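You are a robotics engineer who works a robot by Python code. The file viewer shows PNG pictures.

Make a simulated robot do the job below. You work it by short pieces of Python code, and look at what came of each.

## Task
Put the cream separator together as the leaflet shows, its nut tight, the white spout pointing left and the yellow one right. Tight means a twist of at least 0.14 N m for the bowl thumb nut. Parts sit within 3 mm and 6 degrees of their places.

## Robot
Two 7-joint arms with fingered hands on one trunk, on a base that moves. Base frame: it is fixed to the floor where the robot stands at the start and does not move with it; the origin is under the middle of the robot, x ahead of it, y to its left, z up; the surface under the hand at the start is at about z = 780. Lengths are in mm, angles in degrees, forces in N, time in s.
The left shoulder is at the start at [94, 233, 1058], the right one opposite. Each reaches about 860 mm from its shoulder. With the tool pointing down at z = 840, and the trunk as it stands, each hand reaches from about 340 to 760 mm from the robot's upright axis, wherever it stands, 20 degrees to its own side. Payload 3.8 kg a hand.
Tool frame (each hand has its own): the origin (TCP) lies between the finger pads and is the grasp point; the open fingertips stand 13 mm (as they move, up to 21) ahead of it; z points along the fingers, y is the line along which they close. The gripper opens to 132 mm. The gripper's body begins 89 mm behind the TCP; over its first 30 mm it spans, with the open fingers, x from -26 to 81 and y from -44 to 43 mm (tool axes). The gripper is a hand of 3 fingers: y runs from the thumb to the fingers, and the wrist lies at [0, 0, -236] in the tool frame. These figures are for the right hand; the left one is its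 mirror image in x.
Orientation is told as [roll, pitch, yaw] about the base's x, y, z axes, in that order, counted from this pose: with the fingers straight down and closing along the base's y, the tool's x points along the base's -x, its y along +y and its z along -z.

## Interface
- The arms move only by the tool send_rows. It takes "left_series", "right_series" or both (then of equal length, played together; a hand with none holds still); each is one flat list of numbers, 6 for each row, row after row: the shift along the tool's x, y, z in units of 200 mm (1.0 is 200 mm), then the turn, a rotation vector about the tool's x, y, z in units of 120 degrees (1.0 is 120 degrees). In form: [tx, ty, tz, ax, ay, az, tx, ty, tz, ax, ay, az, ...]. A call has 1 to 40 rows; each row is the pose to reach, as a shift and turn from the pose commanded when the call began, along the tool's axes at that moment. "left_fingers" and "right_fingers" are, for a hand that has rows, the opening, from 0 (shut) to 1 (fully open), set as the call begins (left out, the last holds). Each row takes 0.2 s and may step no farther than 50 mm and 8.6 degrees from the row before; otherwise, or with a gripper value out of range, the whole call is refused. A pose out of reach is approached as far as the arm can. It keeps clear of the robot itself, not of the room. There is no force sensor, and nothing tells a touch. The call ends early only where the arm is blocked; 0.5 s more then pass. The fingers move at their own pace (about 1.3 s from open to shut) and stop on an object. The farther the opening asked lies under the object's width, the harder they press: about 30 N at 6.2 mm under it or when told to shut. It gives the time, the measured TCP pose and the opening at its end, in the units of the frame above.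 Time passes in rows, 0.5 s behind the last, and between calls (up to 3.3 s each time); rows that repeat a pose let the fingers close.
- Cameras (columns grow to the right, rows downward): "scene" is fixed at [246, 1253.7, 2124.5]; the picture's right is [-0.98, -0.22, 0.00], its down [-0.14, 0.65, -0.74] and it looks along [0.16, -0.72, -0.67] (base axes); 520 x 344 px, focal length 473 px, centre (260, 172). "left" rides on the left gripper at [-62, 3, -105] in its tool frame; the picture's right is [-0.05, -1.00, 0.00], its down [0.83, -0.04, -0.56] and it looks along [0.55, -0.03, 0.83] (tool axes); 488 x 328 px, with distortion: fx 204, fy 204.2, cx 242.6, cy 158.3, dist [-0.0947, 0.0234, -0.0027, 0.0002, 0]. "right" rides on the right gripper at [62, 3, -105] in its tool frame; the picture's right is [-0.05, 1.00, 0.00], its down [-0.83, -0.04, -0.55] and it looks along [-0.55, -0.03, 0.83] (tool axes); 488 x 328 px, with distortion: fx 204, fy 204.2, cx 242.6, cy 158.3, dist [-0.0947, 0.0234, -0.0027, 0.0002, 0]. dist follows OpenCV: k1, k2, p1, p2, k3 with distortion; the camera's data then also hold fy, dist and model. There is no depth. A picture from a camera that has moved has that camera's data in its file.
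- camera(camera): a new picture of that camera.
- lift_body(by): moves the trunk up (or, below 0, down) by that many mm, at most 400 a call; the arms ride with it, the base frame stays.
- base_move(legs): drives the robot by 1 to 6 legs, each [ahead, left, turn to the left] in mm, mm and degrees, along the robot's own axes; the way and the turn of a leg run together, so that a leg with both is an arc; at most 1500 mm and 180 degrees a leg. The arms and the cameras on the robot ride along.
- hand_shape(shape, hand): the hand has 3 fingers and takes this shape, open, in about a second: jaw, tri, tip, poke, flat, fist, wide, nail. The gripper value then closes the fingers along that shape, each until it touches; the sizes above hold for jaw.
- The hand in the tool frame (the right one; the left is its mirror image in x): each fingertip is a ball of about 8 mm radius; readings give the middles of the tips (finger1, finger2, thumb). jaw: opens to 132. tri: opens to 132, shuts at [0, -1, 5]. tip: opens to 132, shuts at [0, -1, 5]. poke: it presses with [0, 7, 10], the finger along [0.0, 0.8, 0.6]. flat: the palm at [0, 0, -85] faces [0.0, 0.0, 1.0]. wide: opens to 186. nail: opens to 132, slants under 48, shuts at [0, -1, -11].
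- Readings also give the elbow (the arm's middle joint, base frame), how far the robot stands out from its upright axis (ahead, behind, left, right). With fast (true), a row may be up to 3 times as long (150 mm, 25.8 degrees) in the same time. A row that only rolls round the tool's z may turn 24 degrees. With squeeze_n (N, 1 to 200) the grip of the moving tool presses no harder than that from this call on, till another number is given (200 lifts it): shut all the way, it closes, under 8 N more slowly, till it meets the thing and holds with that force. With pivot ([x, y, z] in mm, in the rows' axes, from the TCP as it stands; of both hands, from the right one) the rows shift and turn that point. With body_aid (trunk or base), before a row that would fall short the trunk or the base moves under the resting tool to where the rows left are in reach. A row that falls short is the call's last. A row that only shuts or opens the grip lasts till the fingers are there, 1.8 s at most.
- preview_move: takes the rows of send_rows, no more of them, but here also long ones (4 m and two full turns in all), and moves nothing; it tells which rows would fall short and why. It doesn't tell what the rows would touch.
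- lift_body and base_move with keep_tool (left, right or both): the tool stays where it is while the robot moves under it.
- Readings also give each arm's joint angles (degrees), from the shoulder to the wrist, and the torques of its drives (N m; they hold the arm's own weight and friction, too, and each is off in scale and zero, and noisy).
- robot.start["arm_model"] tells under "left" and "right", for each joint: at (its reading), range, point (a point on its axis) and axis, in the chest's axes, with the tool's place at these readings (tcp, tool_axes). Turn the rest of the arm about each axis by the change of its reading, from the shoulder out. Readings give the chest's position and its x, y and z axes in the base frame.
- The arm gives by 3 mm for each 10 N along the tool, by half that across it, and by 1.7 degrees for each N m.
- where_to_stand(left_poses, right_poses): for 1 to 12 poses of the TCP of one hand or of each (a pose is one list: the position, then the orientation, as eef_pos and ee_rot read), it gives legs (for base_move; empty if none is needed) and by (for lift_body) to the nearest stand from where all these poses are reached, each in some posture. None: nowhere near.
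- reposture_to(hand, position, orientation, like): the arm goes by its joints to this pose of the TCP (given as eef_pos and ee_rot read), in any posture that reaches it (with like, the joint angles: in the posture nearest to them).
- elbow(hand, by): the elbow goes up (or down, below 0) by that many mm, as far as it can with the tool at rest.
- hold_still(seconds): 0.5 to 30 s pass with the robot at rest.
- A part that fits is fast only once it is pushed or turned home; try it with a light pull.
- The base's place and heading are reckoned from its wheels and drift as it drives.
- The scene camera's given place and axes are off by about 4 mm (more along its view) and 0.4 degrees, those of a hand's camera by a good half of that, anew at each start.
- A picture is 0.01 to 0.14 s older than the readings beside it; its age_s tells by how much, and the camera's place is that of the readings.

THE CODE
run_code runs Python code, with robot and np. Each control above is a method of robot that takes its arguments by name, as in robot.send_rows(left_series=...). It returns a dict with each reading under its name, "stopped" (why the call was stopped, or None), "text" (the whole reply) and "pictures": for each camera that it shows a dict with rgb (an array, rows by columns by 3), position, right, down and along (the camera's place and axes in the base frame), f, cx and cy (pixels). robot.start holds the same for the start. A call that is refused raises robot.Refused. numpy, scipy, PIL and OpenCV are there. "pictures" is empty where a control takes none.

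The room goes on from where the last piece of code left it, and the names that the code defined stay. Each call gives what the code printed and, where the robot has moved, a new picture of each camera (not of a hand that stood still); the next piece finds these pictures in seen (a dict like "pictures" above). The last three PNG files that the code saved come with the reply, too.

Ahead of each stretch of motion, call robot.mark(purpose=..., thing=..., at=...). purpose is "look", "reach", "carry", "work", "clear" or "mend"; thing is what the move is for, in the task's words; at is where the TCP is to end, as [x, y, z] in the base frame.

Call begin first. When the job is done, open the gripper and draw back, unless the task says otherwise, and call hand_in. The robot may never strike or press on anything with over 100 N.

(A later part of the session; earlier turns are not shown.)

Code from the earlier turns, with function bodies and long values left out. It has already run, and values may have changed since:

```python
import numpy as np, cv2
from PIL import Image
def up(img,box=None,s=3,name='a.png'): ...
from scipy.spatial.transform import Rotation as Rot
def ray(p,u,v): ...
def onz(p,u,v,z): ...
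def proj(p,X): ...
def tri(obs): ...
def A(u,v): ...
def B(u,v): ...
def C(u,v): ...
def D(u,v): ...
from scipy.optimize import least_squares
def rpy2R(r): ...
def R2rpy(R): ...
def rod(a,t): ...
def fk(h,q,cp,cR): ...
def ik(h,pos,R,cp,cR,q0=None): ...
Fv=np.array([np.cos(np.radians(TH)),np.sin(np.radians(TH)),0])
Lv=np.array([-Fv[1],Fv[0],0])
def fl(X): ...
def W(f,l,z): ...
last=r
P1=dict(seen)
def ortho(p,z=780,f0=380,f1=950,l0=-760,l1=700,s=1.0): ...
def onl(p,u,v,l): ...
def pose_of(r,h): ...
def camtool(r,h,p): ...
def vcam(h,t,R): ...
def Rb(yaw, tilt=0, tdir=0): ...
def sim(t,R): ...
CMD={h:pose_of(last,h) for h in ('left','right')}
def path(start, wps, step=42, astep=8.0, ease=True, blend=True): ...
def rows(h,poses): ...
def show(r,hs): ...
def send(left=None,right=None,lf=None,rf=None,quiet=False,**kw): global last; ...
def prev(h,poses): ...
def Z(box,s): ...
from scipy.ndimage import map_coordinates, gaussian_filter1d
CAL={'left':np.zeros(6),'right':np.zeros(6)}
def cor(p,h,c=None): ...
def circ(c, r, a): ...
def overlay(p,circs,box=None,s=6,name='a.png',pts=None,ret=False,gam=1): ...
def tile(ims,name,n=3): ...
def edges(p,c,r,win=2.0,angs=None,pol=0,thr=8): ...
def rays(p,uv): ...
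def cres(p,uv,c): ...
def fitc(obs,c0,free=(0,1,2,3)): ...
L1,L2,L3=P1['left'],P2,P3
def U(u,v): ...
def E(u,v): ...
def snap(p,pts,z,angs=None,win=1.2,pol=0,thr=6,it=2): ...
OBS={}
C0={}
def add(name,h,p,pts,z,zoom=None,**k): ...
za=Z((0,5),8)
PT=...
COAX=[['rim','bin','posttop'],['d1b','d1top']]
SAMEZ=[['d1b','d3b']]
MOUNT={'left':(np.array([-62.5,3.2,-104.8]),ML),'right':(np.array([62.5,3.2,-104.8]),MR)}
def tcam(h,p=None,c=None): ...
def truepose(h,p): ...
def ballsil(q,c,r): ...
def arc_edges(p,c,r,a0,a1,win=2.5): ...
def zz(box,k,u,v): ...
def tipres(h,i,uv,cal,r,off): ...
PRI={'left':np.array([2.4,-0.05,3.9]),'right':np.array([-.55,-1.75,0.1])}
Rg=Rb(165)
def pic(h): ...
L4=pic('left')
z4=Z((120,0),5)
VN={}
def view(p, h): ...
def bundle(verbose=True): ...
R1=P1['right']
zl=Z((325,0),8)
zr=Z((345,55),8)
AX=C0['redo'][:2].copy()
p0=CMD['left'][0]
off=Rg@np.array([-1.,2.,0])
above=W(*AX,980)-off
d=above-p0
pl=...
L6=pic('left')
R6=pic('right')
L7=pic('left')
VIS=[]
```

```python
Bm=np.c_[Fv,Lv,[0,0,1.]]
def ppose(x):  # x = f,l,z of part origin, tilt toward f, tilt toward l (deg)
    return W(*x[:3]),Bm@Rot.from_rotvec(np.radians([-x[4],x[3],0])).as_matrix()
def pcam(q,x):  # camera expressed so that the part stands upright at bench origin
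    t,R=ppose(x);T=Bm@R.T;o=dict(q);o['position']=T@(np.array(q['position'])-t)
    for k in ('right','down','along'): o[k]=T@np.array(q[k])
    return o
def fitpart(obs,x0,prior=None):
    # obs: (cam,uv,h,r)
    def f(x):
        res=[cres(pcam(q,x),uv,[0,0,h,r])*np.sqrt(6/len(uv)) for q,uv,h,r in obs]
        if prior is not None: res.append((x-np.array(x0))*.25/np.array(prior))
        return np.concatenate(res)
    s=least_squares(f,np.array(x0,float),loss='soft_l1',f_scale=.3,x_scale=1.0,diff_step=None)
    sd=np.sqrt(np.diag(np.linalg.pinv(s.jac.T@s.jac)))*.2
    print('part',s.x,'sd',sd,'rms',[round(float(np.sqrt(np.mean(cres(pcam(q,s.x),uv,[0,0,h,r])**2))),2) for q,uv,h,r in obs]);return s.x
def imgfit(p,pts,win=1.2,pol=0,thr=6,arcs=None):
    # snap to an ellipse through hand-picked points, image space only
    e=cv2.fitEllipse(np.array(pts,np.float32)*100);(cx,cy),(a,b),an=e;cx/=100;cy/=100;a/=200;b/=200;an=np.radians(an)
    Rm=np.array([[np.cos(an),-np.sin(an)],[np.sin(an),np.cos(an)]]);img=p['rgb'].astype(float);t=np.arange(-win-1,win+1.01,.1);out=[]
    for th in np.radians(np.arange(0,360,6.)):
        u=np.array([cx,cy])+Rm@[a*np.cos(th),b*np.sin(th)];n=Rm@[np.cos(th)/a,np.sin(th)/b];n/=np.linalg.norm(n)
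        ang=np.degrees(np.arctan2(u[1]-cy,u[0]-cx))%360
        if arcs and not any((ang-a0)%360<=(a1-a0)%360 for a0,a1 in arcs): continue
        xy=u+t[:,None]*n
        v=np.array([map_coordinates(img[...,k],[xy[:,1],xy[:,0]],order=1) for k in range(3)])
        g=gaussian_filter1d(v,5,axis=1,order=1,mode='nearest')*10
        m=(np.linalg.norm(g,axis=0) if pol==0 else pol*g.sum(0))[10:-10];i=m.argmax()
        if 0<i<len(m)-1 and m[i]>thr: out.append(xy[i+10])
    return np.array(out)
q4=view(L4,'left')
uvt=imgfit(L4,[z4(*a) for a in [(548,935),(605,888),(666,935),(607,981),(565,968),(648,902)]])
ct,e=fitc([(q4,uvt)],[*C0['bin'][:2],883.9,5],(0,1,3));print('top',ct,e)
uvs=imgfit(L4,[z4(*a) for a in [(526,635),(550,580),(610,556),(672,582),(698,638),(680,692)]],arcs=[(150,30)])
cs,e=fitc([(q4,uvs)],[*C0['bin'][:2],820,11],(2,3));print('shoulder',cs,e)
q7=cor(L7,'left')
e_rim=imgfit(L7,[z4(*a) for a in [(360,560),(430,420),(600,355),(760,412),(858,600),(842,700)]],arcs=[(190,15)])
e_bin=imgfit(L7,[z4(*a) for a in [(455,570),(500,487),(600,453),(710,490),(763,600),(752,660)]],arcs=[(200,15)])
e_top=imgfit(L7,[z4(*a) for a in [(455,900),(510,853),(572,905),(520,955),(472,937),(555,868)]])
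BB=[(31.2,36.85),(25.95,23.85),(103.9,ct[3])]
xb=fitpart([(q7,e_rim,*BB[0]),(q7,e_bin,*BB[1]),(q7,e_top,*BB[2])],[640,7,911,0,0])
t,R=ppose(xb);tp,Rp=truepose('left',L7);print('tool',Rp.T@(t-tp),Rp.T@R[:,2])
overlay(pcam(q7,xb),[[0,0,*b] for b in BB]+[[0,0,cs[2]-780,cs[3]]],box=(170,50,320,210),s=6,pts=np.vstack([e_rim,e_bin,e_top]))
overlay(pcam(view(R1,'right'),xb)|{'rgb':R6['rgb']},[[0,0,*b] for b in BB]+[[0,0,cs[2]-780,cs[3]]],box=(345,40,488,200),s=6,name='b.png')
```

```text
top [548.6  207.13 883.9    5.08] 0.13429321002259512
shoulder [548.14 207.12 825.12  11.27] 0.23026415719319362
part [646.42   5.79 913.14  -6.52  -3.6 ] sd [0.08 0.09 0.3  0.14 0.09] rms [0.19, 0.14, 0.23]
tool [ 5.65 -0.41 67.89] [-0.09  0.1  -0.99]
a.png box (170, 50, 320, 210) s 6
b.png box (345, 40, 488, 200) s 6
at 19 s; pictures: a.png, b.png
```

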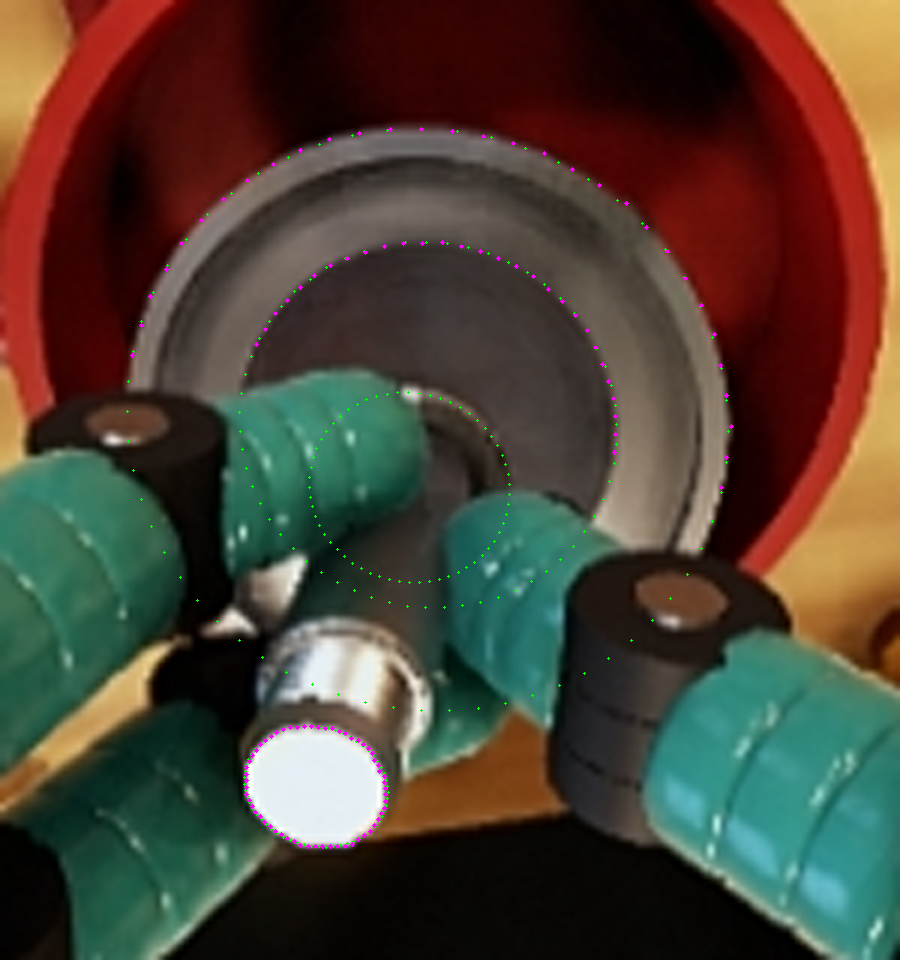

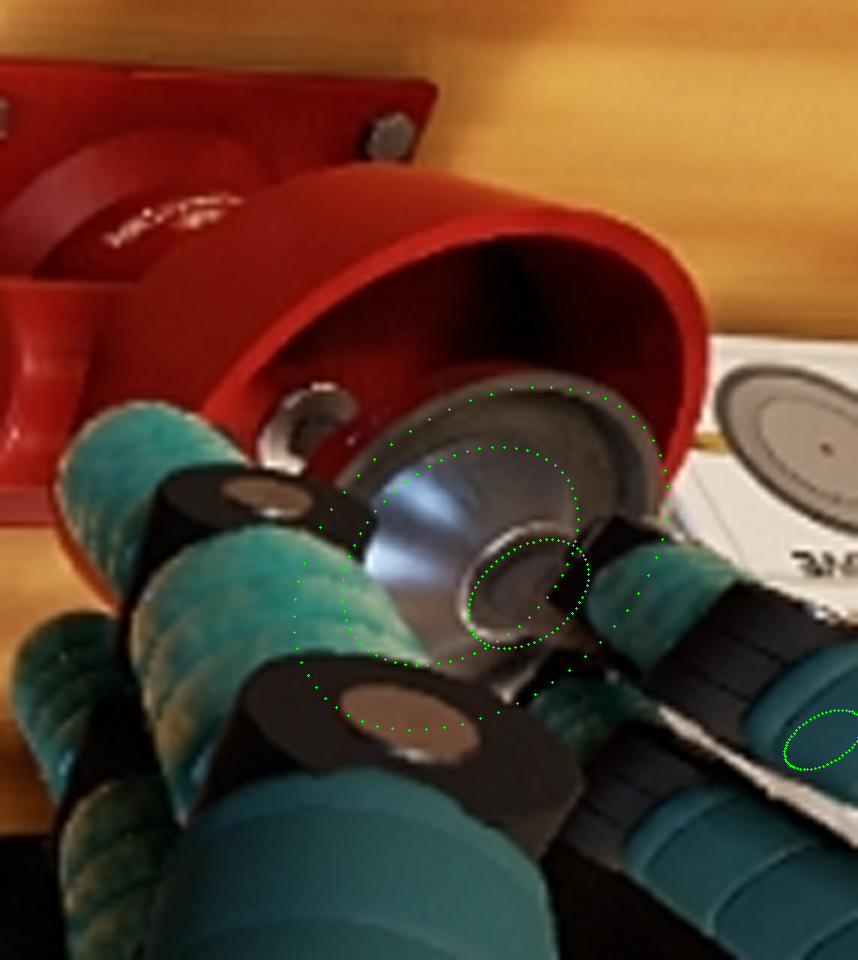

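```python
def realign(h,x,target,yaw=0):
    # returns commanded pose that brings the part (pose x, as seen now) upright to target (f,l,z), turned by yaw
    t,R=ppose(x);a=R[:,2];ax=np.cross(a,[0,0,1.]);n=np.linalg.norm(ax)
    Q=rod(ax,np.arcsin(n)) if n>1e-9 else np.eye(3)
    Q=rod(np.array([0,0,1.]),np.radians(yaw))@Q
    p,Rc=CMD[h];return W(*target)+Q@(p-t),Q@Rc
tgt=realign('left',xb,[640.3,7.1,904])
r=send(left=path(CMD['left'],[tgt],step=7,astep=4,ease=False))
def redfit(p,h='left',c0=None,angs=None):
    q=cor(p,h);c=np.array([*(AX if c0 is None else c0),920.]);
    for win in (4,1.2):
        ob=[(edges(q,c,rr,win,angs,pol=pl_,thr=8),rr) for rr,pl_ in ((60.1,np.array([0,.7,.7])),(54.95,np.array([1.,0,0])))]
        def f(x): return np.concatenate([cres(q,uv,[x[0],x[1],x[2],rr]) for uv,rr in ob if len(uv)]+[[(x[2]-920)*.3]])
        s=least_squares(f,c,loss='cauchy',f_scale=.3);c=s.x
    print('red',c,np.median(abs(s.fun)),len(s.fun));return c
def track(q,x,circs,wins=(3,1.2),prior=(3,3,3,3,3)):
    x=np.array(x,float);x0=x.copy()
    for win in wins:
        ob=[(edges(pcam(q,x),[0,0,c[0]],c[1],win,c[2] if len(c)>2 else None,c[3] if len(c)>3 else 0),c[0],c[1]) for c in circs]
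        def f(y): return np.concatenate([cres(pcam(q,y),uv,[0,0,h,r])*np.sqrt(12/max(len(uv),12)) for uv,h,r in ob if len(uv)]+[(y-x0)*.2/np.array(prior)])
        s=least_squares(f,x,loss='cauchy',f_scale=.2);x=s.x
    print('part',x,[(len(uv),round(float(np.median(abs(cres(pcam(q,x),uv,[0,0,h,r])))),2)) for uv,h,r in ob if len(uv)])
    return x,np.vstack([o[0] for o in ob])
def totool(h,p,x):
    t,R=ppose(x);tp,Rp=truepose(h,p);return Rp.T@(t-tp),Rp.T@R[:,2]
def fromtool(h,p,g):
    tp,Rp=truepose(h,p);a=Bm.T@(Rp@g[1]);return np.r_[fl(tp+Rp@g[0]),np.degrees(np.arcsin(a[0])),np.degrees(np.arcsin(a[1]))]
G=totool('left',L7,xb)
L8=pic('left');q=cor(L8,'left')
rc8=redfit(L8,c0=[640.3,7.1])
near=np.arange(95,250,5.)
xb,pts=track(q,fromtool('left',L8,G),[(*BB[0],near),(*BB[1],near),BB[2]])
print(totool('left',L8,xb),G)
overlay(pcam(q,xb),[[0,0,*b] for b in BB]+[[0,0,45.1,11.3]],box=(160,20,330,210),s=5,pts=pts)
```

```text
left fl [640.25  12.04 972.1 ] rpy [  5.3  -5.1 140.3] w 1.2 err(fl) [-0.79 -1.08  1.13] rot [-0.26 -0.12  0.25]
  q [132.1, 39.9, -74.2, 80.6, -67.3, 97.1, 144.7] tau [17.54, 5.75, 7.21, -1.83, 0.26, 0.0, -0.04]
  tips [[-11.4, 10.1, 6.3], [11.8, 0.3, 2.0], [0.1, -6.5, 3.1]]
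stopped None t 19.9 base [132.9, -51.7, -21.4] chest [179.2, -71.8, 1049.8]
red [639.01   5.51 919.79] 0.11564470127390208 76
part [640.17   6.86 903.21  -0.65  -0.46] [(31, 0.12), (30, 0.16), (60, 0.13)]
(array([ 5.91, -0.92, 67.56]), array([-0.1 ,  0.1 , -0.99])) (array([ 5.65, -0.41, 67.89]), array([-0.09,  0.1 , -0.99]))
a.png box (160, 20, 330, 210) s 5
at 20 s; pictures: scene, left, a.png
```

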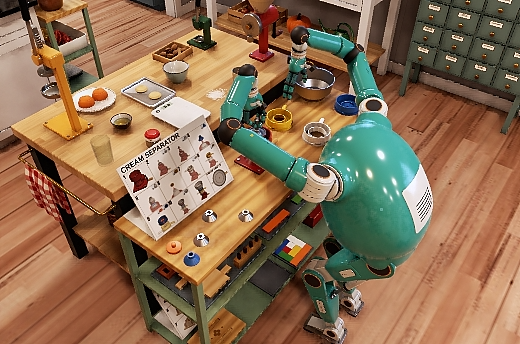

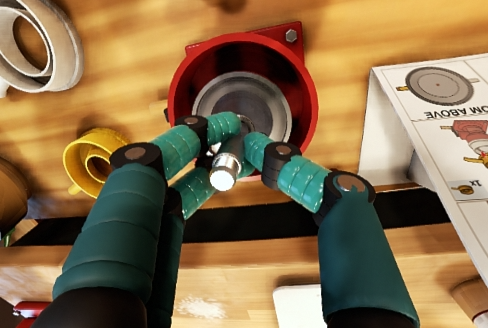

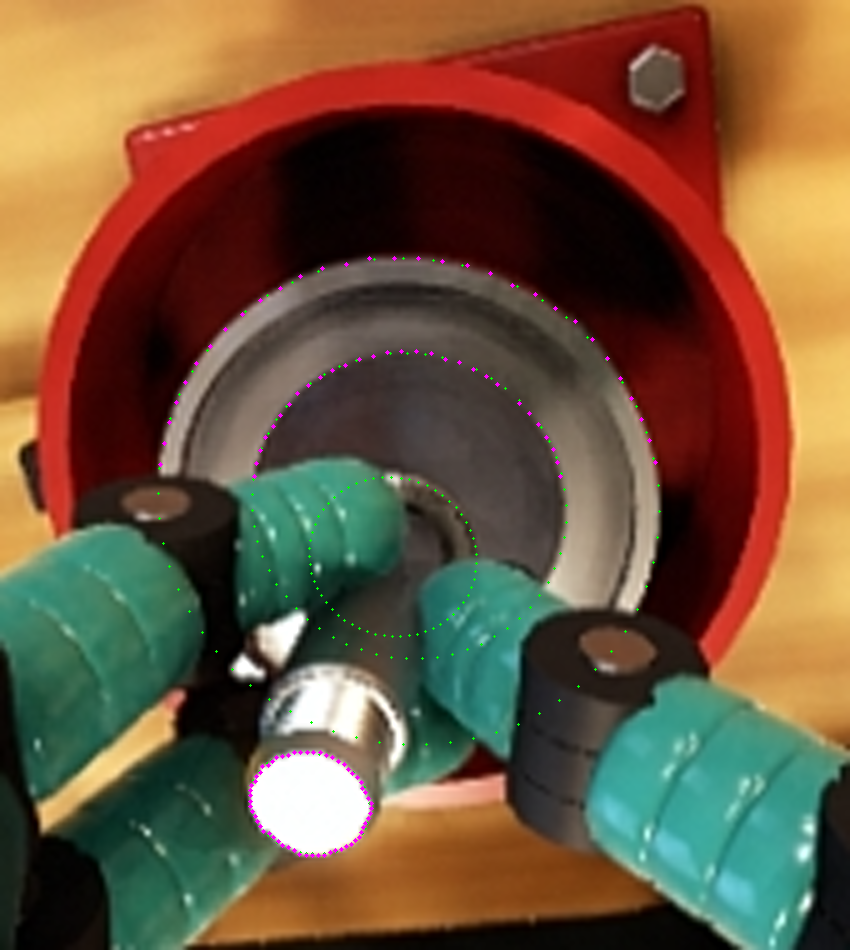

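```python
t1=realign('left',xb,[rc8[0],rc8[1],901.5]);t2=realign('left',xb,[rc8[0],rc8[1],892])
r=send(left=path(CMD['left'],[(*t1,3),(*t2,3.5)],ease=False,blend=False))
def chk_base():
    global xb,G,rcN,LN
    LN=pic('left');q=cor(LN,'left');rcN=redfit(LN,c0=[639,6])
    xb,pts=track(q,fromtool('left',LN,G),[(*BB[0],near),(*BB[1],near),BB[2]])
    g=totool('left',LN,xb);print('in tool',g,'was',G);G=g
    print('rel',xb[:3]-rcN+[0,0,920])
    overlay(pcam(q,xb),[[0,0,*b] for b in BB]+[[0,0,45.1,11.3]],box=(150,10,340,210),s=4,pts=pts)
chk_base()
```

```text
left fl [642.22  12.29 958.3 ] rpy [  6.   -5.7 140.2] w 1.2 err(fl) [ 1.58 -0.03 -1.39] rot [-0.26  0.01  0.22]
  q [130.7, 39.9, -74.4, 81.1, -67.5, 96.1, 144.6] tau [17.38, 6.43, 7.3, -1.45, 0.36, -0.08, 0.02]
  tips [[-11.4, 10.1, 6.3], [11.8, 0.3, 2.0], [0.1, -6.5, 3.1]]
stopped None t 21.0 base [132.9, -51.7, -21.4] chest [179.1, -71.9, 1049.8]
red [639.05   6.01 920.57] 0.09732934526896891 72
part [638.82   6.   892.21   0.08  -0.05] [(31, 0.09), (31, 0.13), (59, 0.19)]
in tool (array([ 5.74, -1.12, 67.37]), array([-0.1 ,  0.11, -0.99])) was (array([ 5.65, -0.41, 67.89]), array([-0.09,  0.1 , -0.99]))
rel [ -0.23  -0.01 891.64]
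a.png box (150, 10, 340, 210) s 4
at 21 s; pictures: scene, left, a.png
```

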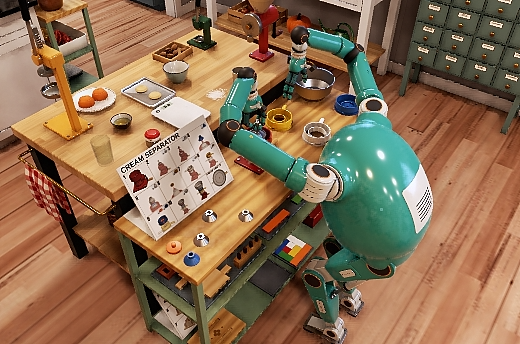

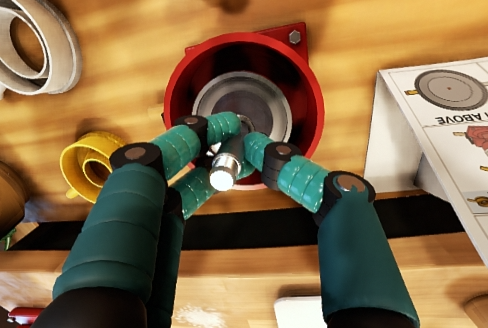

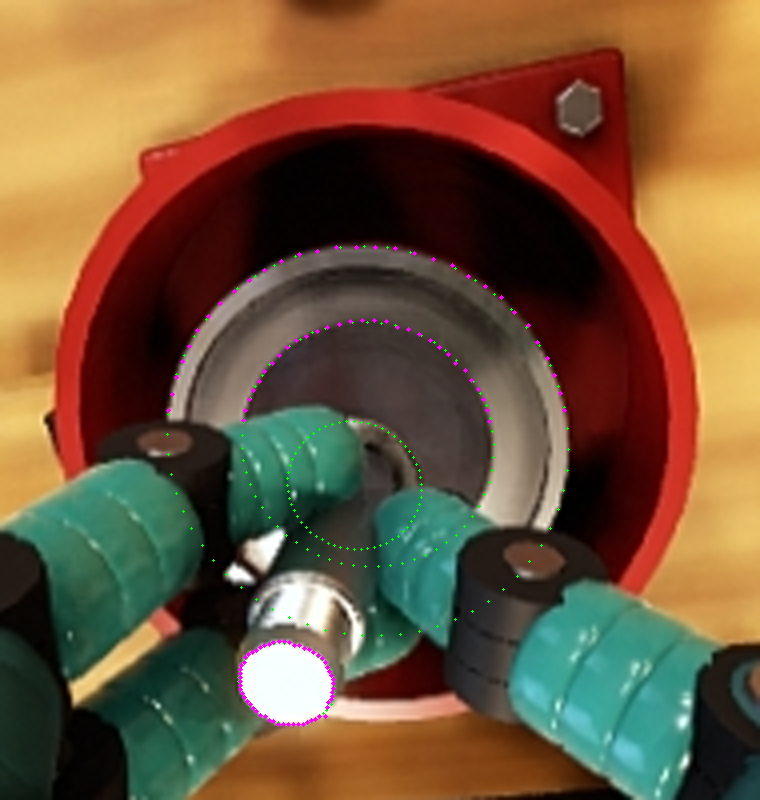

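```python
def dz(h,d,n=2): 
    p,R=CMD[h];return [(p+np.array([0,0,d*(i+1)/n]),R) for i in range(n)]
r=send(left=dz('left',-7.5,2))
chk_base()
```

```text
left fl [640.53  12.39 952.8 ] rpy [  6.   -5.7 140.2] w 1.2 err(fl) [-0.11  0.07  0.61] rot [-0.26  0.01  0.22]
  q [130.2, 39.9, -74.6, 81.5, -67.9, 95.4, 144.6] tau [17.08, 6.01, 7.25, -1.48, 0.27, -0.14, -0.02]
  tips [[-11.4, 10.1, 6.3], [11.8, 0.3, 2.0], [0.1, -6.5, 3.1]]
stopped None t 21.8 base [132.9, -51.7, -21.4] chest [179.0, -71.9, 1049.8]
red [638.92   6.3  919.39] 0.15244957391055436 78
part [638.65   6.4  885.03   0.27  -0.25] [(31, 0.1), (30, 0.18), (58, 0.19)]
in tool (array([ 5.33, -1.2 , 67.17]), array([-0.09,  0.11, -0.99])) was (array([ 5.74, -1.12, 67.37]), array([-0.1 ,  0.11, -0.99]))
rel [ -0.27   0.1  885.65]
a.png box (150, 10, 340, 210) s 4
at 22 s; pictures: scene, left, a.png
```

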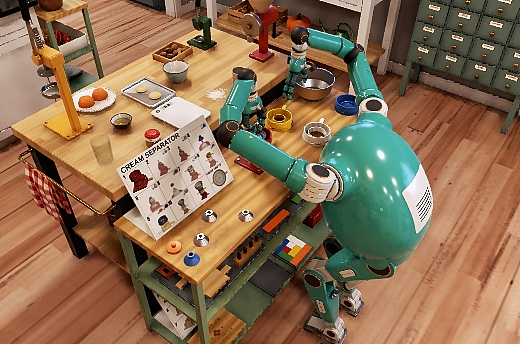

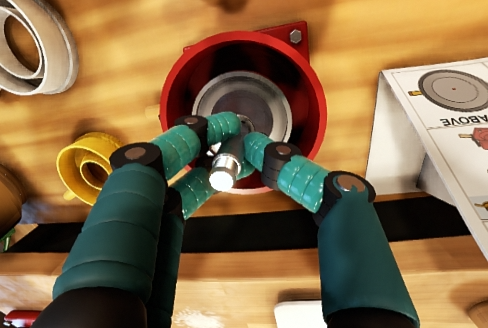

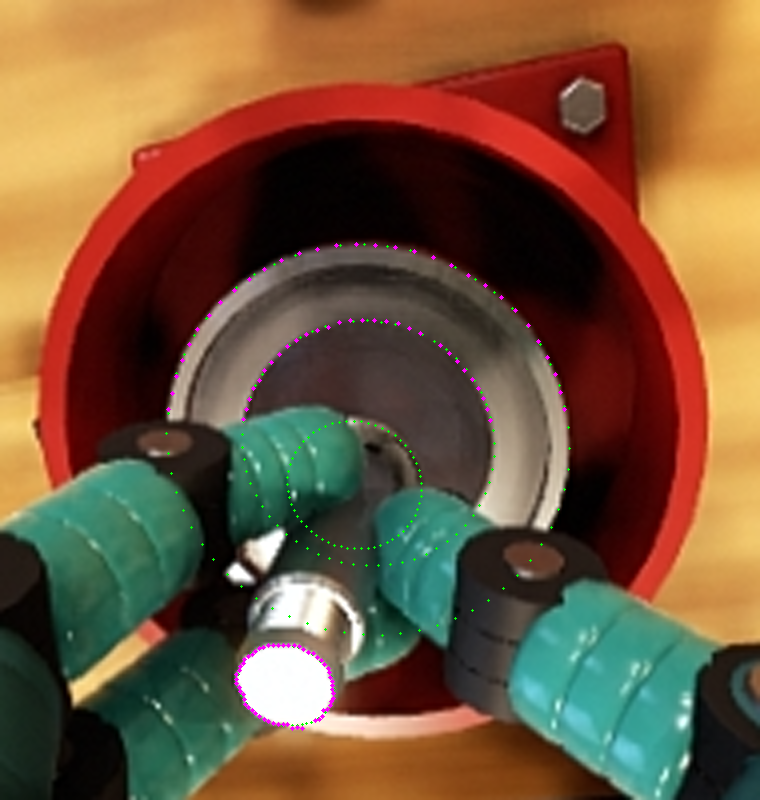

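```python
robot.mark(purpose='work',thing='bowl base',at=[float(x) for x in CMD['left'][0]+[0,0,-5]])
r=send(left=dz('left',-5,2))
chk_base()
```

```text
left fl [640.41  12.88 950.6 ] rpy [  6.2  -5.5 140.1] w 1.2 err(fl) [-0.23  0.57  3.41] rot [-0.54 -0.02  0.14]
  q [129.9, 40.3, -74.6, 82.2, -68.1, 95.0, 144.8] tau [13.77, 5.43, 4.98, -0.53, 0.18, 0.15, -0.05]
  tips [[-11.4, 10.1, 6.3], [11.8, 0.3, 2.0], [0.1, -7.0, 1.8]]
stopped None t 22.4 base [132.9, -51.8, -21.4] chest [178.7, -71.8, 1049.9]
red [639.99   7.09 919.48] 0.11700647999905309 72
part [639.44   7.25 883.37  -0.37   0.24] [(31, 0.08), (31, 0.13), (58, 0.14)]
in tool (array([ 6.14, -0.75, 67.  ]), array([-0.1 ,  0.1 , -0.99])) was (array([ 5.33, -1.2 , 67.17]), array([-0.09,  0.11, -0.99]))
rel [ -0.55   0.17 883.9 ]
a.png box (150, 10, 340, 210) s 4
at 22 s; pictures: scene, a.png
```

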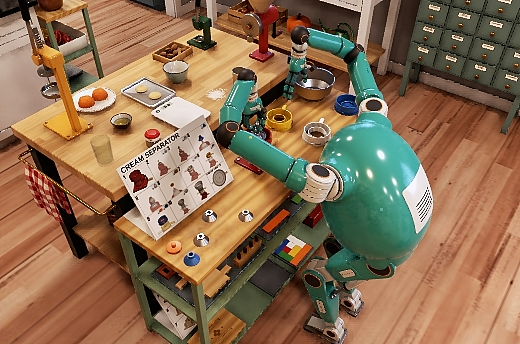

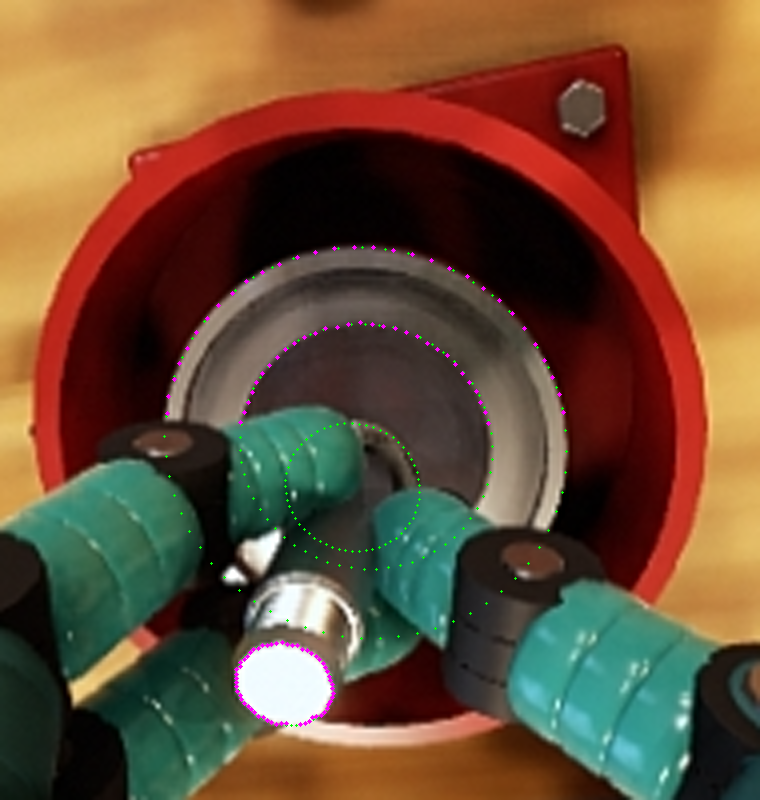

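```python
robot.mark(purpose='clear',thing='bowl base',at=[float(x) for x in CMD['left'][0]+[0,0,20]])
p,R=CMD['left']
r=send(left=[(p+[0,0,2.5],R),(p+[0,0,3],R),(p+[0,0,3],R),(p+[0,0,8],R),(p+[0,0,20],R)],lf=44/132)
LN=pic('left');q=cor(LN,'left');rcN=redfit(LN,c0=[639,6])
xb,pts=track(q,[rcN[0],rcN[1],883.4,0,0],[(*BB[0],near),(*BB[1],near),BB[2]],wins=(5,2,1.2))
print('rel',xb[:3]-rcN+[0,0,920]);L9=LN
overlay(pcam(q,xb),[[0,0,*b] for b in BB]+[[0,0,45.1,11.3]],box=(150,10,340,210),s=4,pts=pts)
d1=C0['d1b'][:2]
prof=[(0.3,29.1),(19,13.5),(23.6,12.5),(23.6,7)]
tile([overlay(view(p,'left'),[[*d1,780+h,rr] for h,rr in prof],s=11,ret=True) for p in (L3,L4,L2)],'b.png',2)
```

```text
left fl [639.79  10.4  966.5 ] rpy [  6.1  -5.7 140.2] w 44.7 err(fl) [-0.85 -1.92 -0.69] rot [-0.33  0.07  0.23]
  q [131.3, 39.9, -74.0, 80.9, -67.0, 96.7, 144.8] tau [16.42, 6.38, 6.46, -1.14, 0.29, 0.0, 0.02]
  tips [[-12.3, 30.0, 5.5], [12.0, 30.5, 5.0], [0.2, -30.6, 3.9]]
stopped None t 23.9 base [132.9, -51.8, -21.4] chest [178.9, -71.9, 1049.8]
red [640.2    5.84 920.25] 0.1374479624251769 83
part [639.89   6.13 884.76  -0.1    0.09] [(31, 0.09), (31, 0.11), (60, 0.2)]
rel [ -0.31   0.29 884.5 ]
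a.png box (150, 10, 340, 210) s 4
at 24 s; pictures: scene, left, a.png
```

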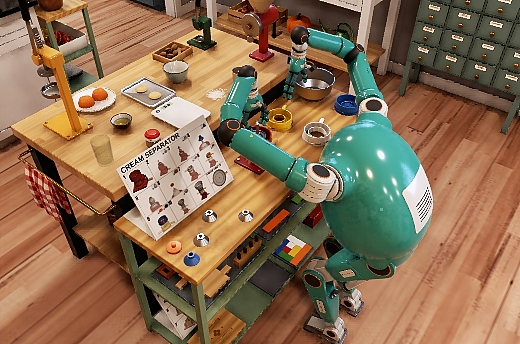

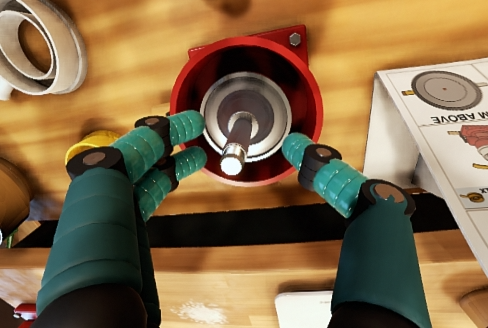

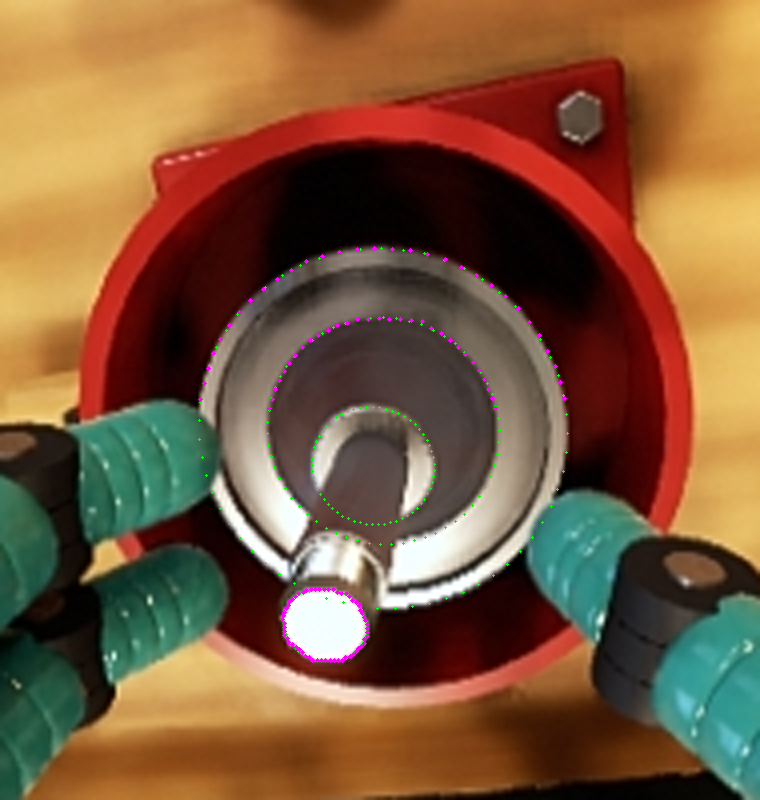

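```python
ims=[overlay(view(p,'left'),[[*d1,780+h,rr] for h,rr in prof],s=9,ret=True) for p in (L3,L4,L2)]
print([i.shape for i in ims])
tile(ims,'d.png',2)
VIS=[]
add('d2b','left',L1,[(1290,688),(1424,830),(1330,922),(1185,780)],780.3,za)
add('blb','left',L1,[(70,467),(272,660),(200,727),(200,530)],780.3,za)
print(fl(onz(view(L1,'left'),*za(1270,847),803.9)))
X,e=tri([(cor(L7,'left'),*z4(1024,797)),(view(L4,'left'),217.5,270)]);print('nut',fl(X),e)
```

```text
[(621, 639, 3), (738, 819, 3), (423, 720, 3)]
d2b [477.99 295.89 780.3   28.8 ] 0.17 51
blb [504.64 569.18 780.3   28.8 ] 0.09 42
[477.12 296.67 803.9 ]
nut [801.38 115.24 788.63] [3.2, 3.2]
at 24 s; pictures: d.png
```

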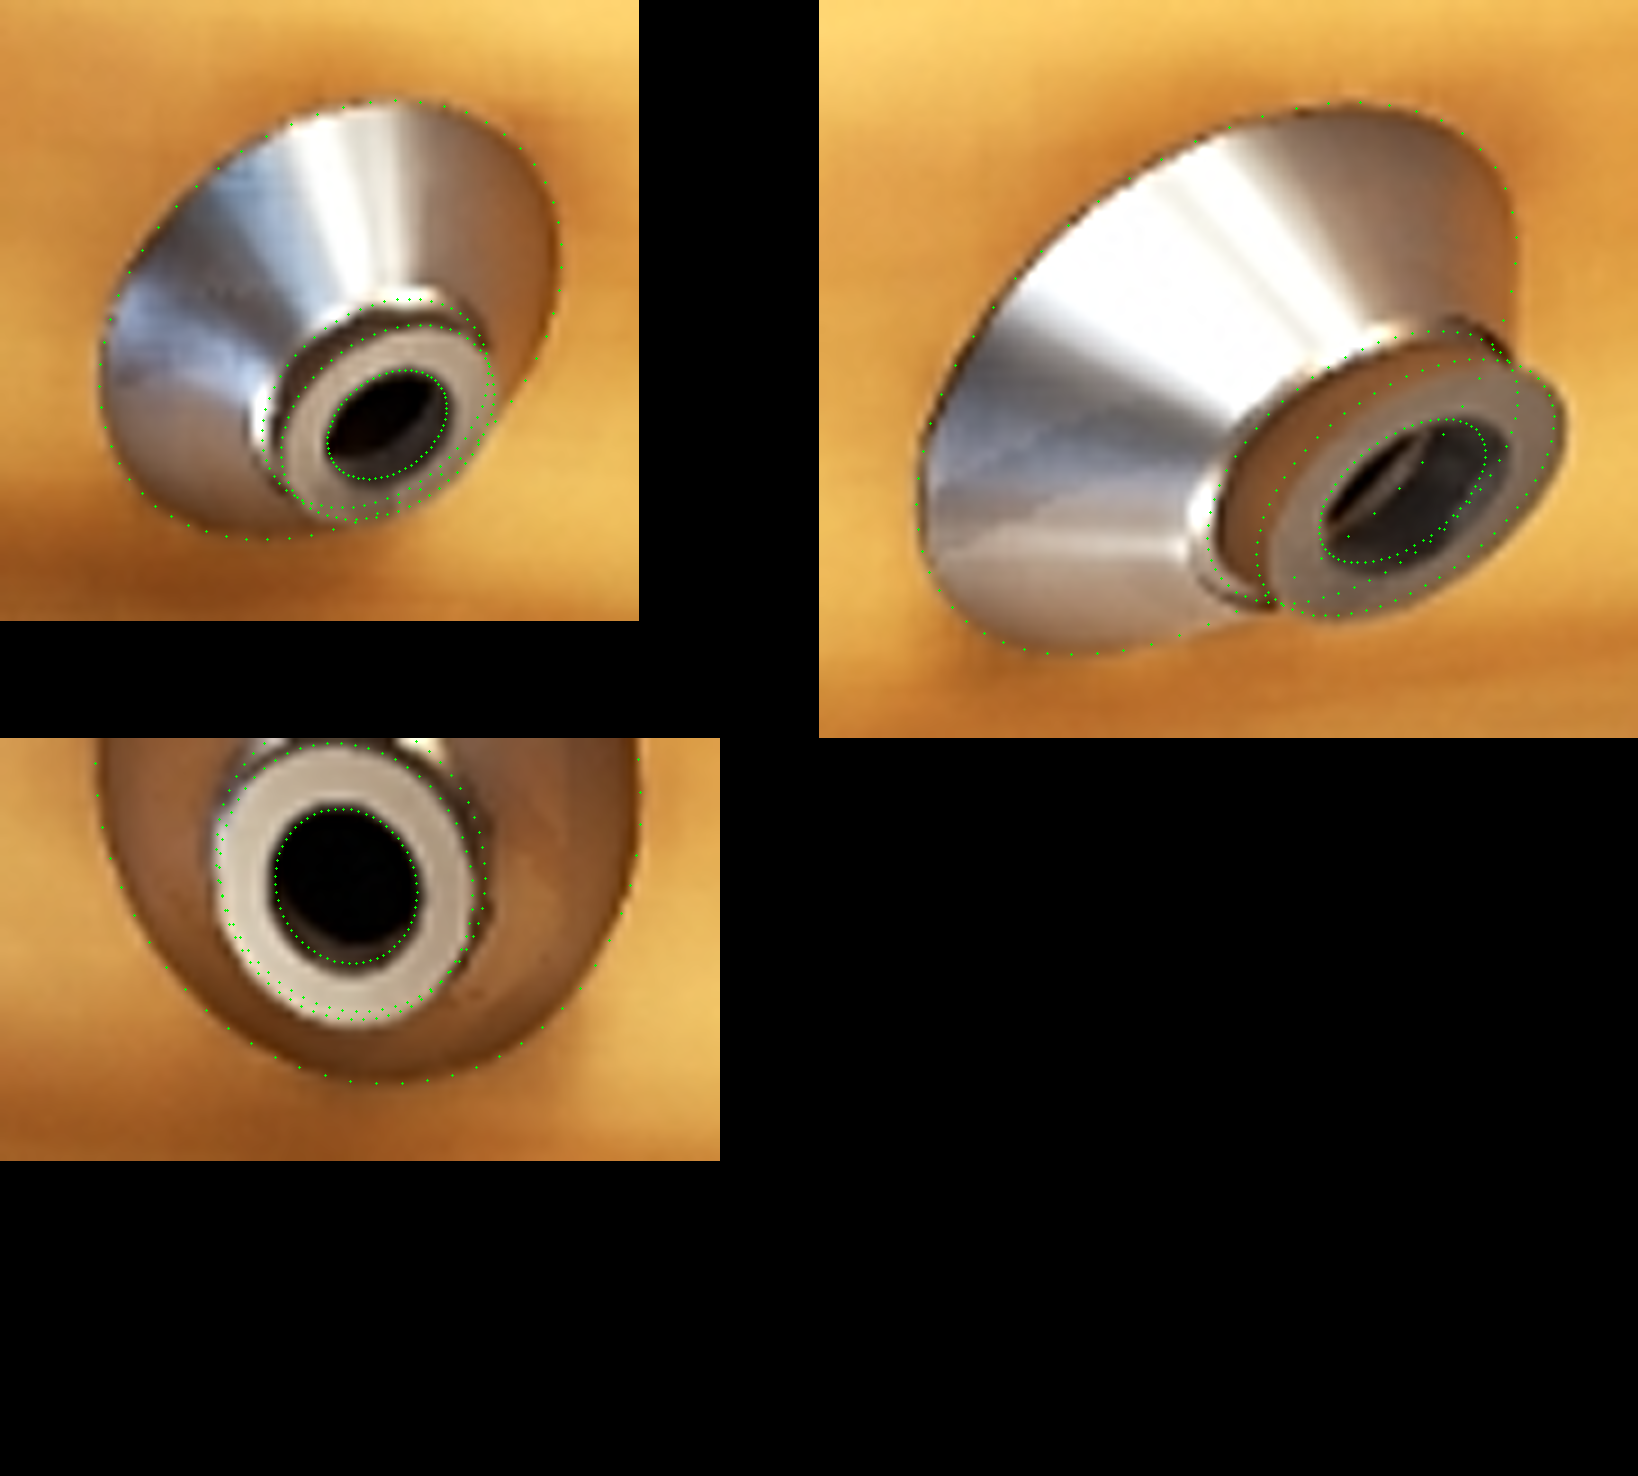

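```python
DISC=[(0.3,29.05),(24.4,12.85),(24.4,7.4)]
p,R=CMD['left']
tg=W(477.6,296.2,813)
pl=path(CMD['left'],[(W(638,9,1018),Rb(165,3,-150),30),(W(590,100,1012),Rg),(W(490,275,900),Rg),(tg+[0,0,35],Rg),(tg,Rg,20)])
robot.mark(purpose='reach',thing='disc',at=[float(x) for x in tg-[0,0,4]])
r=send(left=pl)
def see_disc(x0,circs=None,wins=(4,2,1.2),prior=(3,3,2,.3,.3),name='a.png'):
    global LN
    LN=pic('left');q=cor(LN,'left');circs=circs or DISC
    x,pts=track(q,x0,circs,wins=wins,prior=prior)
    g=totool('left',LN,x);print('in tool',g)
    overlay(pcam(q,x),[[0,0,*b[:2]] for b in circs],box=(170,55,320,195),s=6,pts=pts,name=name);return x,g
xd,G=see_disc([477.6,296.2,780,0,0])
```

```text
left fl [480.9  297.47 813.2 ] rpy [  0.1   0.2 140.3] w 44.6 err(fl) [3.3  1.27 0.2 ] rot [-0.2  -0.09 -0.  ]
  q [106.7, 99.5, -81.0, 142.3, -86.9, 75.7, 139.6] tau [7.33, 5.29, 5.49, -0.41, 0.17, 0.11, 0.04]
  tips [[-12.3, 30.0, 5.5], [12.0, 30.5, 5.0], [0.2, -30.6, 3.9]]
stopped None t 27.1 base [132.9, -51.8, -21.4] chest [179.0, -71.9, 1049.6]
part [478.56 296.48 781.07   0.17  -0.17] [(55, 0.18), (60, 0.34), (60, 0.49)]
in tool (array([-2.57,  1.91, 32.37]), array([ 0.01,  0.  , -1.  ]))
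a.png box (170, 55, 320, 195) s 6
at 27 s; pictures: scene, left, a.png
```

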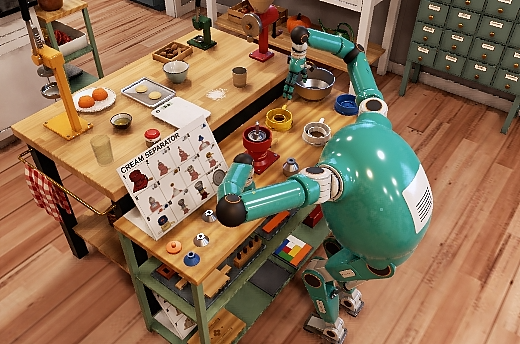

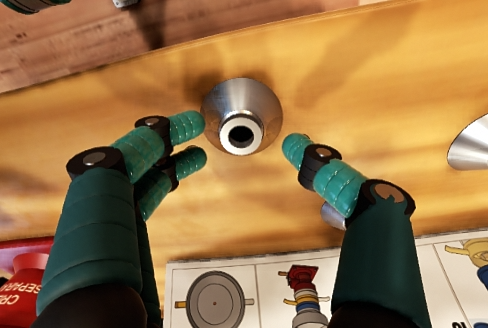

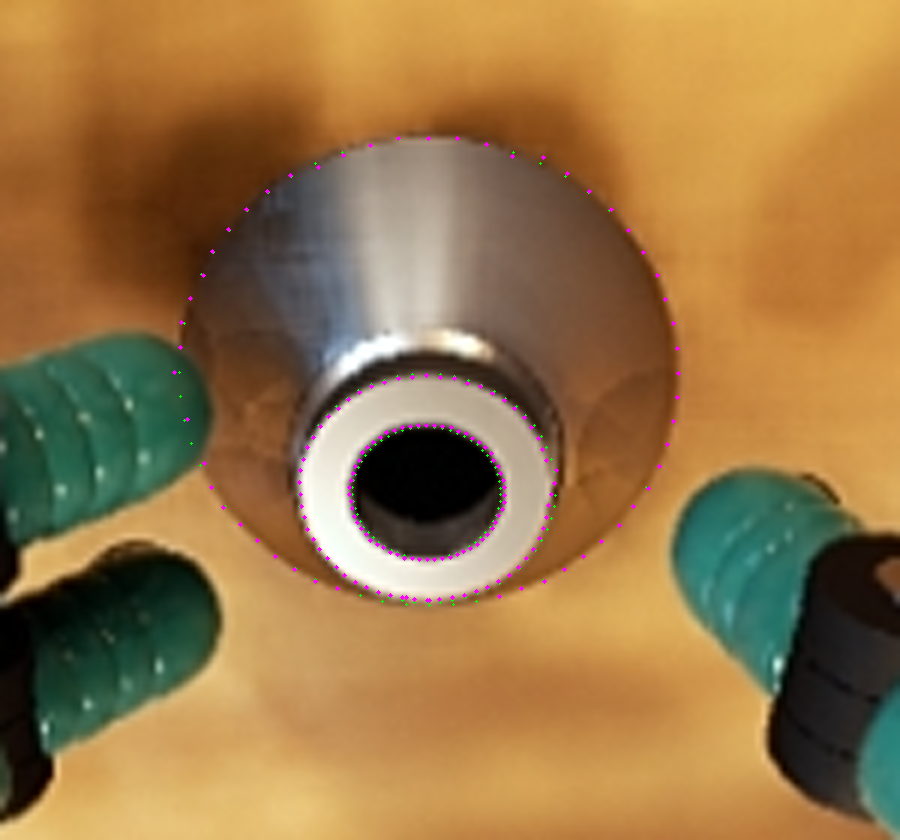

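```python
DISC=[(0.3,29.05),(24.4,12.7),(24.4,7.6)]
def tshift(h,v):
    p,R=CMD[h];return (p+R@np.array(v,float),R)
t=tshift('left',G[0]-[0,2,28.7])
r=send(left=[t,t],lf=0,squeeze_n=12)
xd,G=see_disc(xd)
```

```text
left fl [476.05 298.43 809.4 ] rpy [  0.1   0.2 140.4] w 26.7 err(fl) [0.91 1.48 0.07] rot [-0.2  -0.09  0.1 ]
  q [106.0, 99.8, -81.2, 142.8, -87.7, 75.2, 139.8] tau [7.21, 4.82, 5.41, -0.36, 0.25, 0.1, 0.04]
  tips [[-12.0, 21.4, 5.0], [12.4, 22.2, 5.9], [-0.1, -21.5, 4.0]]
stopped None t 28.0 base [132.9, -51.8, -21.4] chest [179.0, -71.8, 1049.6]
part [477.94 295.96 780.72   0.34  -0.19] [(46, 0.2), (60, 0.2), (60, 0.2)]
in tool (array([ 0.44,  2.49, 28.71]), array([ 0.01,  0.  , -1.  ]))
a.png box (170, 55, 320, 195) s 6
at 28 s; pictures: scene, left, a.png
```

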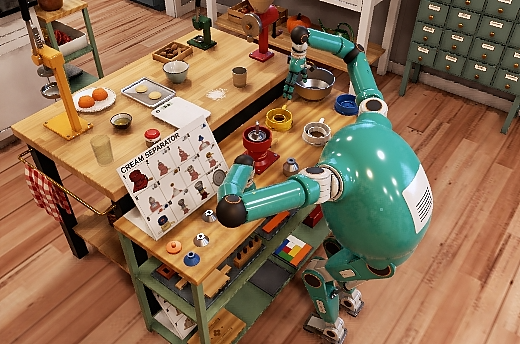

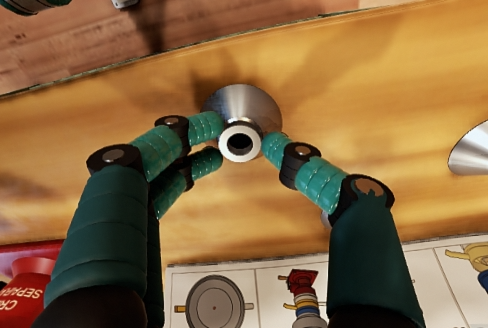

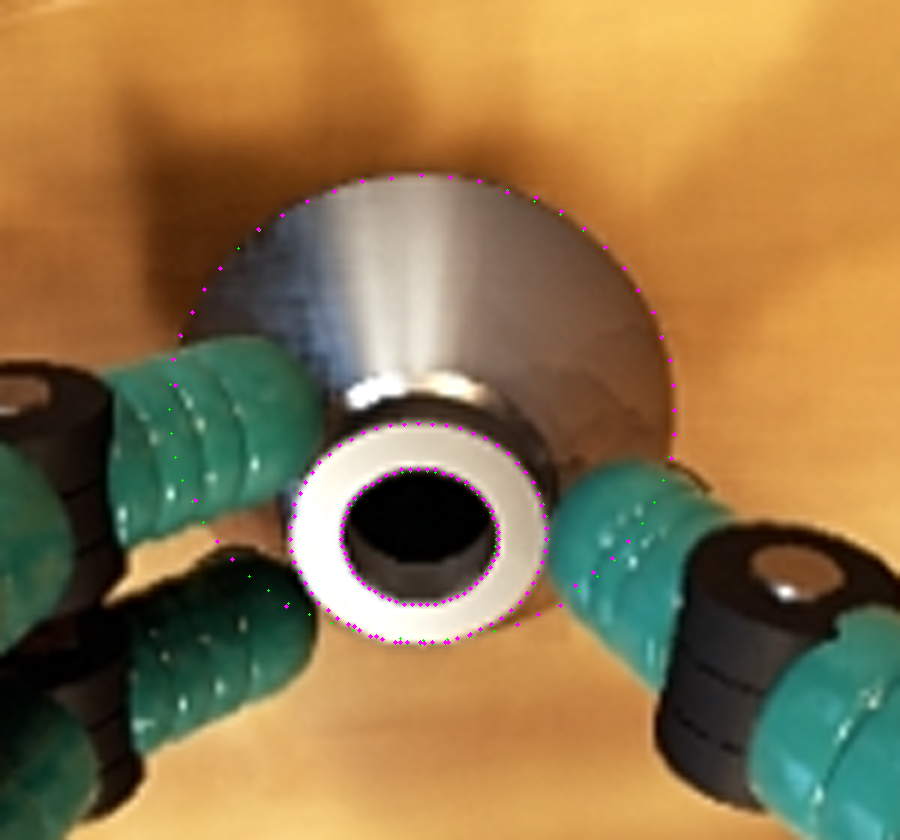

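```python
xd,G=see_disc(xd)
```

```text
part [477.93 295.97 780.7    0.38  -0.21] [(44, 0.19), (60, 0.2), (60, 0.21)]
in tool (array([ 0.42,  2.49, 28.73]), array([ 0.01,  0.  , -1.  ]))
a.png box (170, 55, 320, 195) s 6
at 28 s; pictures: a.png
```

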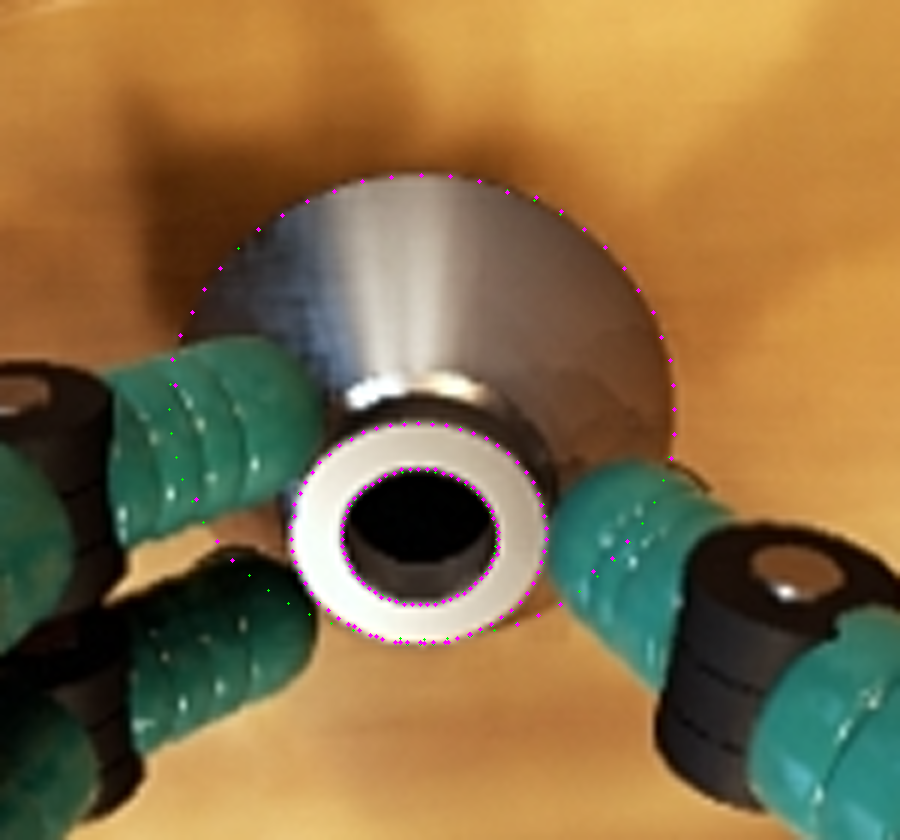

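```python
def showtips(h,p,tips,box=(170,55,320,195),s=6,name='a.png'):
    q=tcam(h,p);pts=np.vstack([ballsil(q,c,7.5) for c in tips]);overlay(q,[],box=box,s=s,pts=pts,name=name)
showtips('left',LN,last['left_fingertips'])
print(robot.camera(camera='left')['text'])
```

```text
a.png box (170, 55, 320, 195) s 6
taken
at 28 s; pictures: a.png
```

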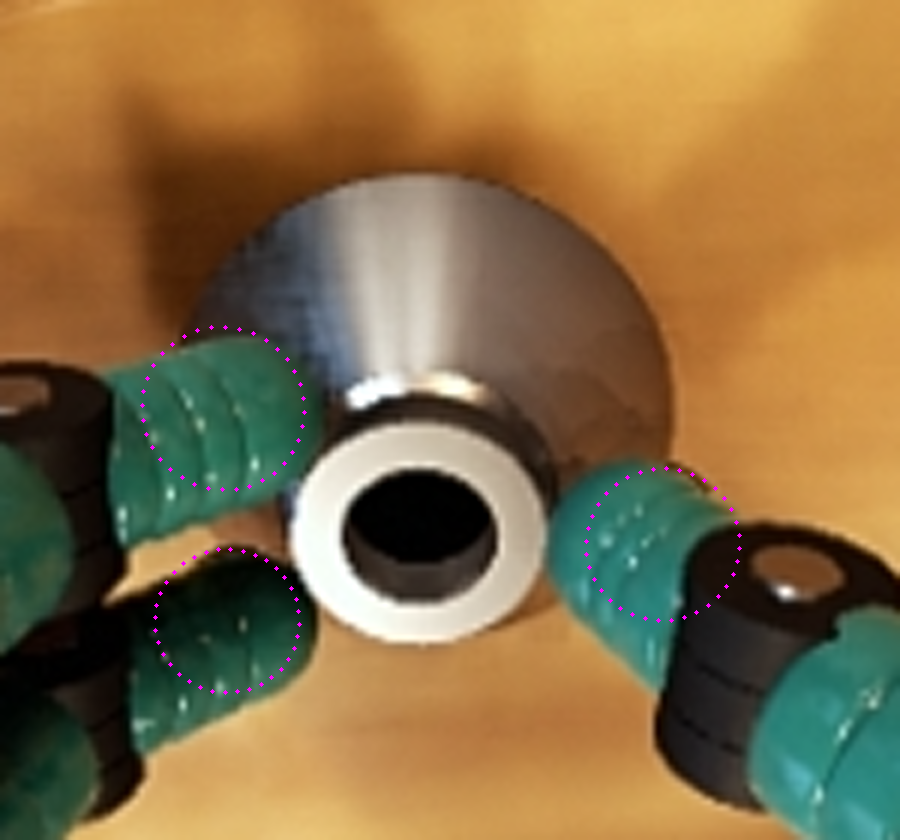

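```python
AXC=np.array([639.6,6.7])
def over(h,g,z,R,xy=None):  # TCP pose that puts the held part's origin on the axis at height z
    return W(*(AXC if xy is None else xy),z)-R@g[0]
def carry_disc(zstop=977,zclear=1002):
    p0=CMD['left'][0];top=over('left',G,zclear,Rg);end=over('left',G,zstop,Rg);d=top-p0;d[2]=0
    n=np.linalg.norm(d)
    wp=[(p0+[0,0,30],Rg,18),(p0+d*(30/n)+[0,0,110],Rg),(top-d*(120/n)+[0,0,0],Rg),(top-d*(12/n)+[0,0,3],Rg),(top-[0,0,4],Rg,15),(end,Rg,15)]
    pl=path(CMD['left'],wp,step=40)
    print('low near post',[round(q[0][2]-G[0][2]) for q in pl if 8<np.linalg.norm((q[0]-end)[:2])<120])
    return send(left=pl)
robot.mark(purpose='carry',thing='disc',at=[float(x) for x in over('left',G,911,Rg)])
r=carry_disc()
def chk_disc(circs=None):
    global xd,G,rcN,LN
    circs=circs or DISC
    LN=pic('left');q=cor(LN,'left');rcN=redfit(LN,c0=[639.6,6.3])
    xd,pts=track(q,fromtool('left',LN,G),circs,wins=(3,1.2))
    g=totool('left',LN,xd);print('in tool',g,'was',G);G=g
    print('rel',xd[:3]-rcN+[0,0,920])
    im=overlay(pcam(q,xd),[[0,0,*b[:2]] for b in circs],box=(160,20,330,190),s=5,pts=pts,ret=True)
    for u in (proj(q,np.vstack([circ([*rcN[:2],rcN[2]+z],rr,np.arange(0,360,8.)) for z,rr in ((0,60),(0,55),(-4.6,36.85))]))+.5-[160,20])*5: cv2.circle(im,(int(u[0]),int(u[1])),1,(0,255,255),-1)
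    Image.fromarray(im).save('a.png')
chk_disc()
```

```text
low near post [1003, 1004, 1003]
left fl [ 639.56    7.32 1008.1 ] rpy [  0.1   0.2 140.3] w 17.2 err(fl) [-0.28 -1.89  2.37] rot [-0.2  -0.09 -0.  ]
  q [139.6, 39.3, -77.7, 81.6, -67.7, 97.6, 146.8] tau [15.59, 6.56, 6.24, -1.89, 0.07, -0.07, 0.06]
  tips [[-11.9, 17.1, 4.8], [11.7, 18.3, 4.5], [0.0, -15.1, 3.9]]
stopped None t 31.8 base [132.9, -51.8, -21.4] chest [179.6, -73.3, 1048.2]
red [640.18   6.59 920.77] 0.1304910388872227 71
part [641.82   5.54 977.83  -2.34  -2.78] [(44, 0.21), (42, 0.21), (60, 0.15)]
in tool (array([ 1.19,  2.04, 29.55]), array([-0.02,  0.06, -1.  ])) was (array([ 0.42,  2.49, 28.73]), array([ 0.01,  0.  , -1.  ]))
rel [  1.64  -1.05 977.06]
at 32 s; pictures: scene, left, a.png
```

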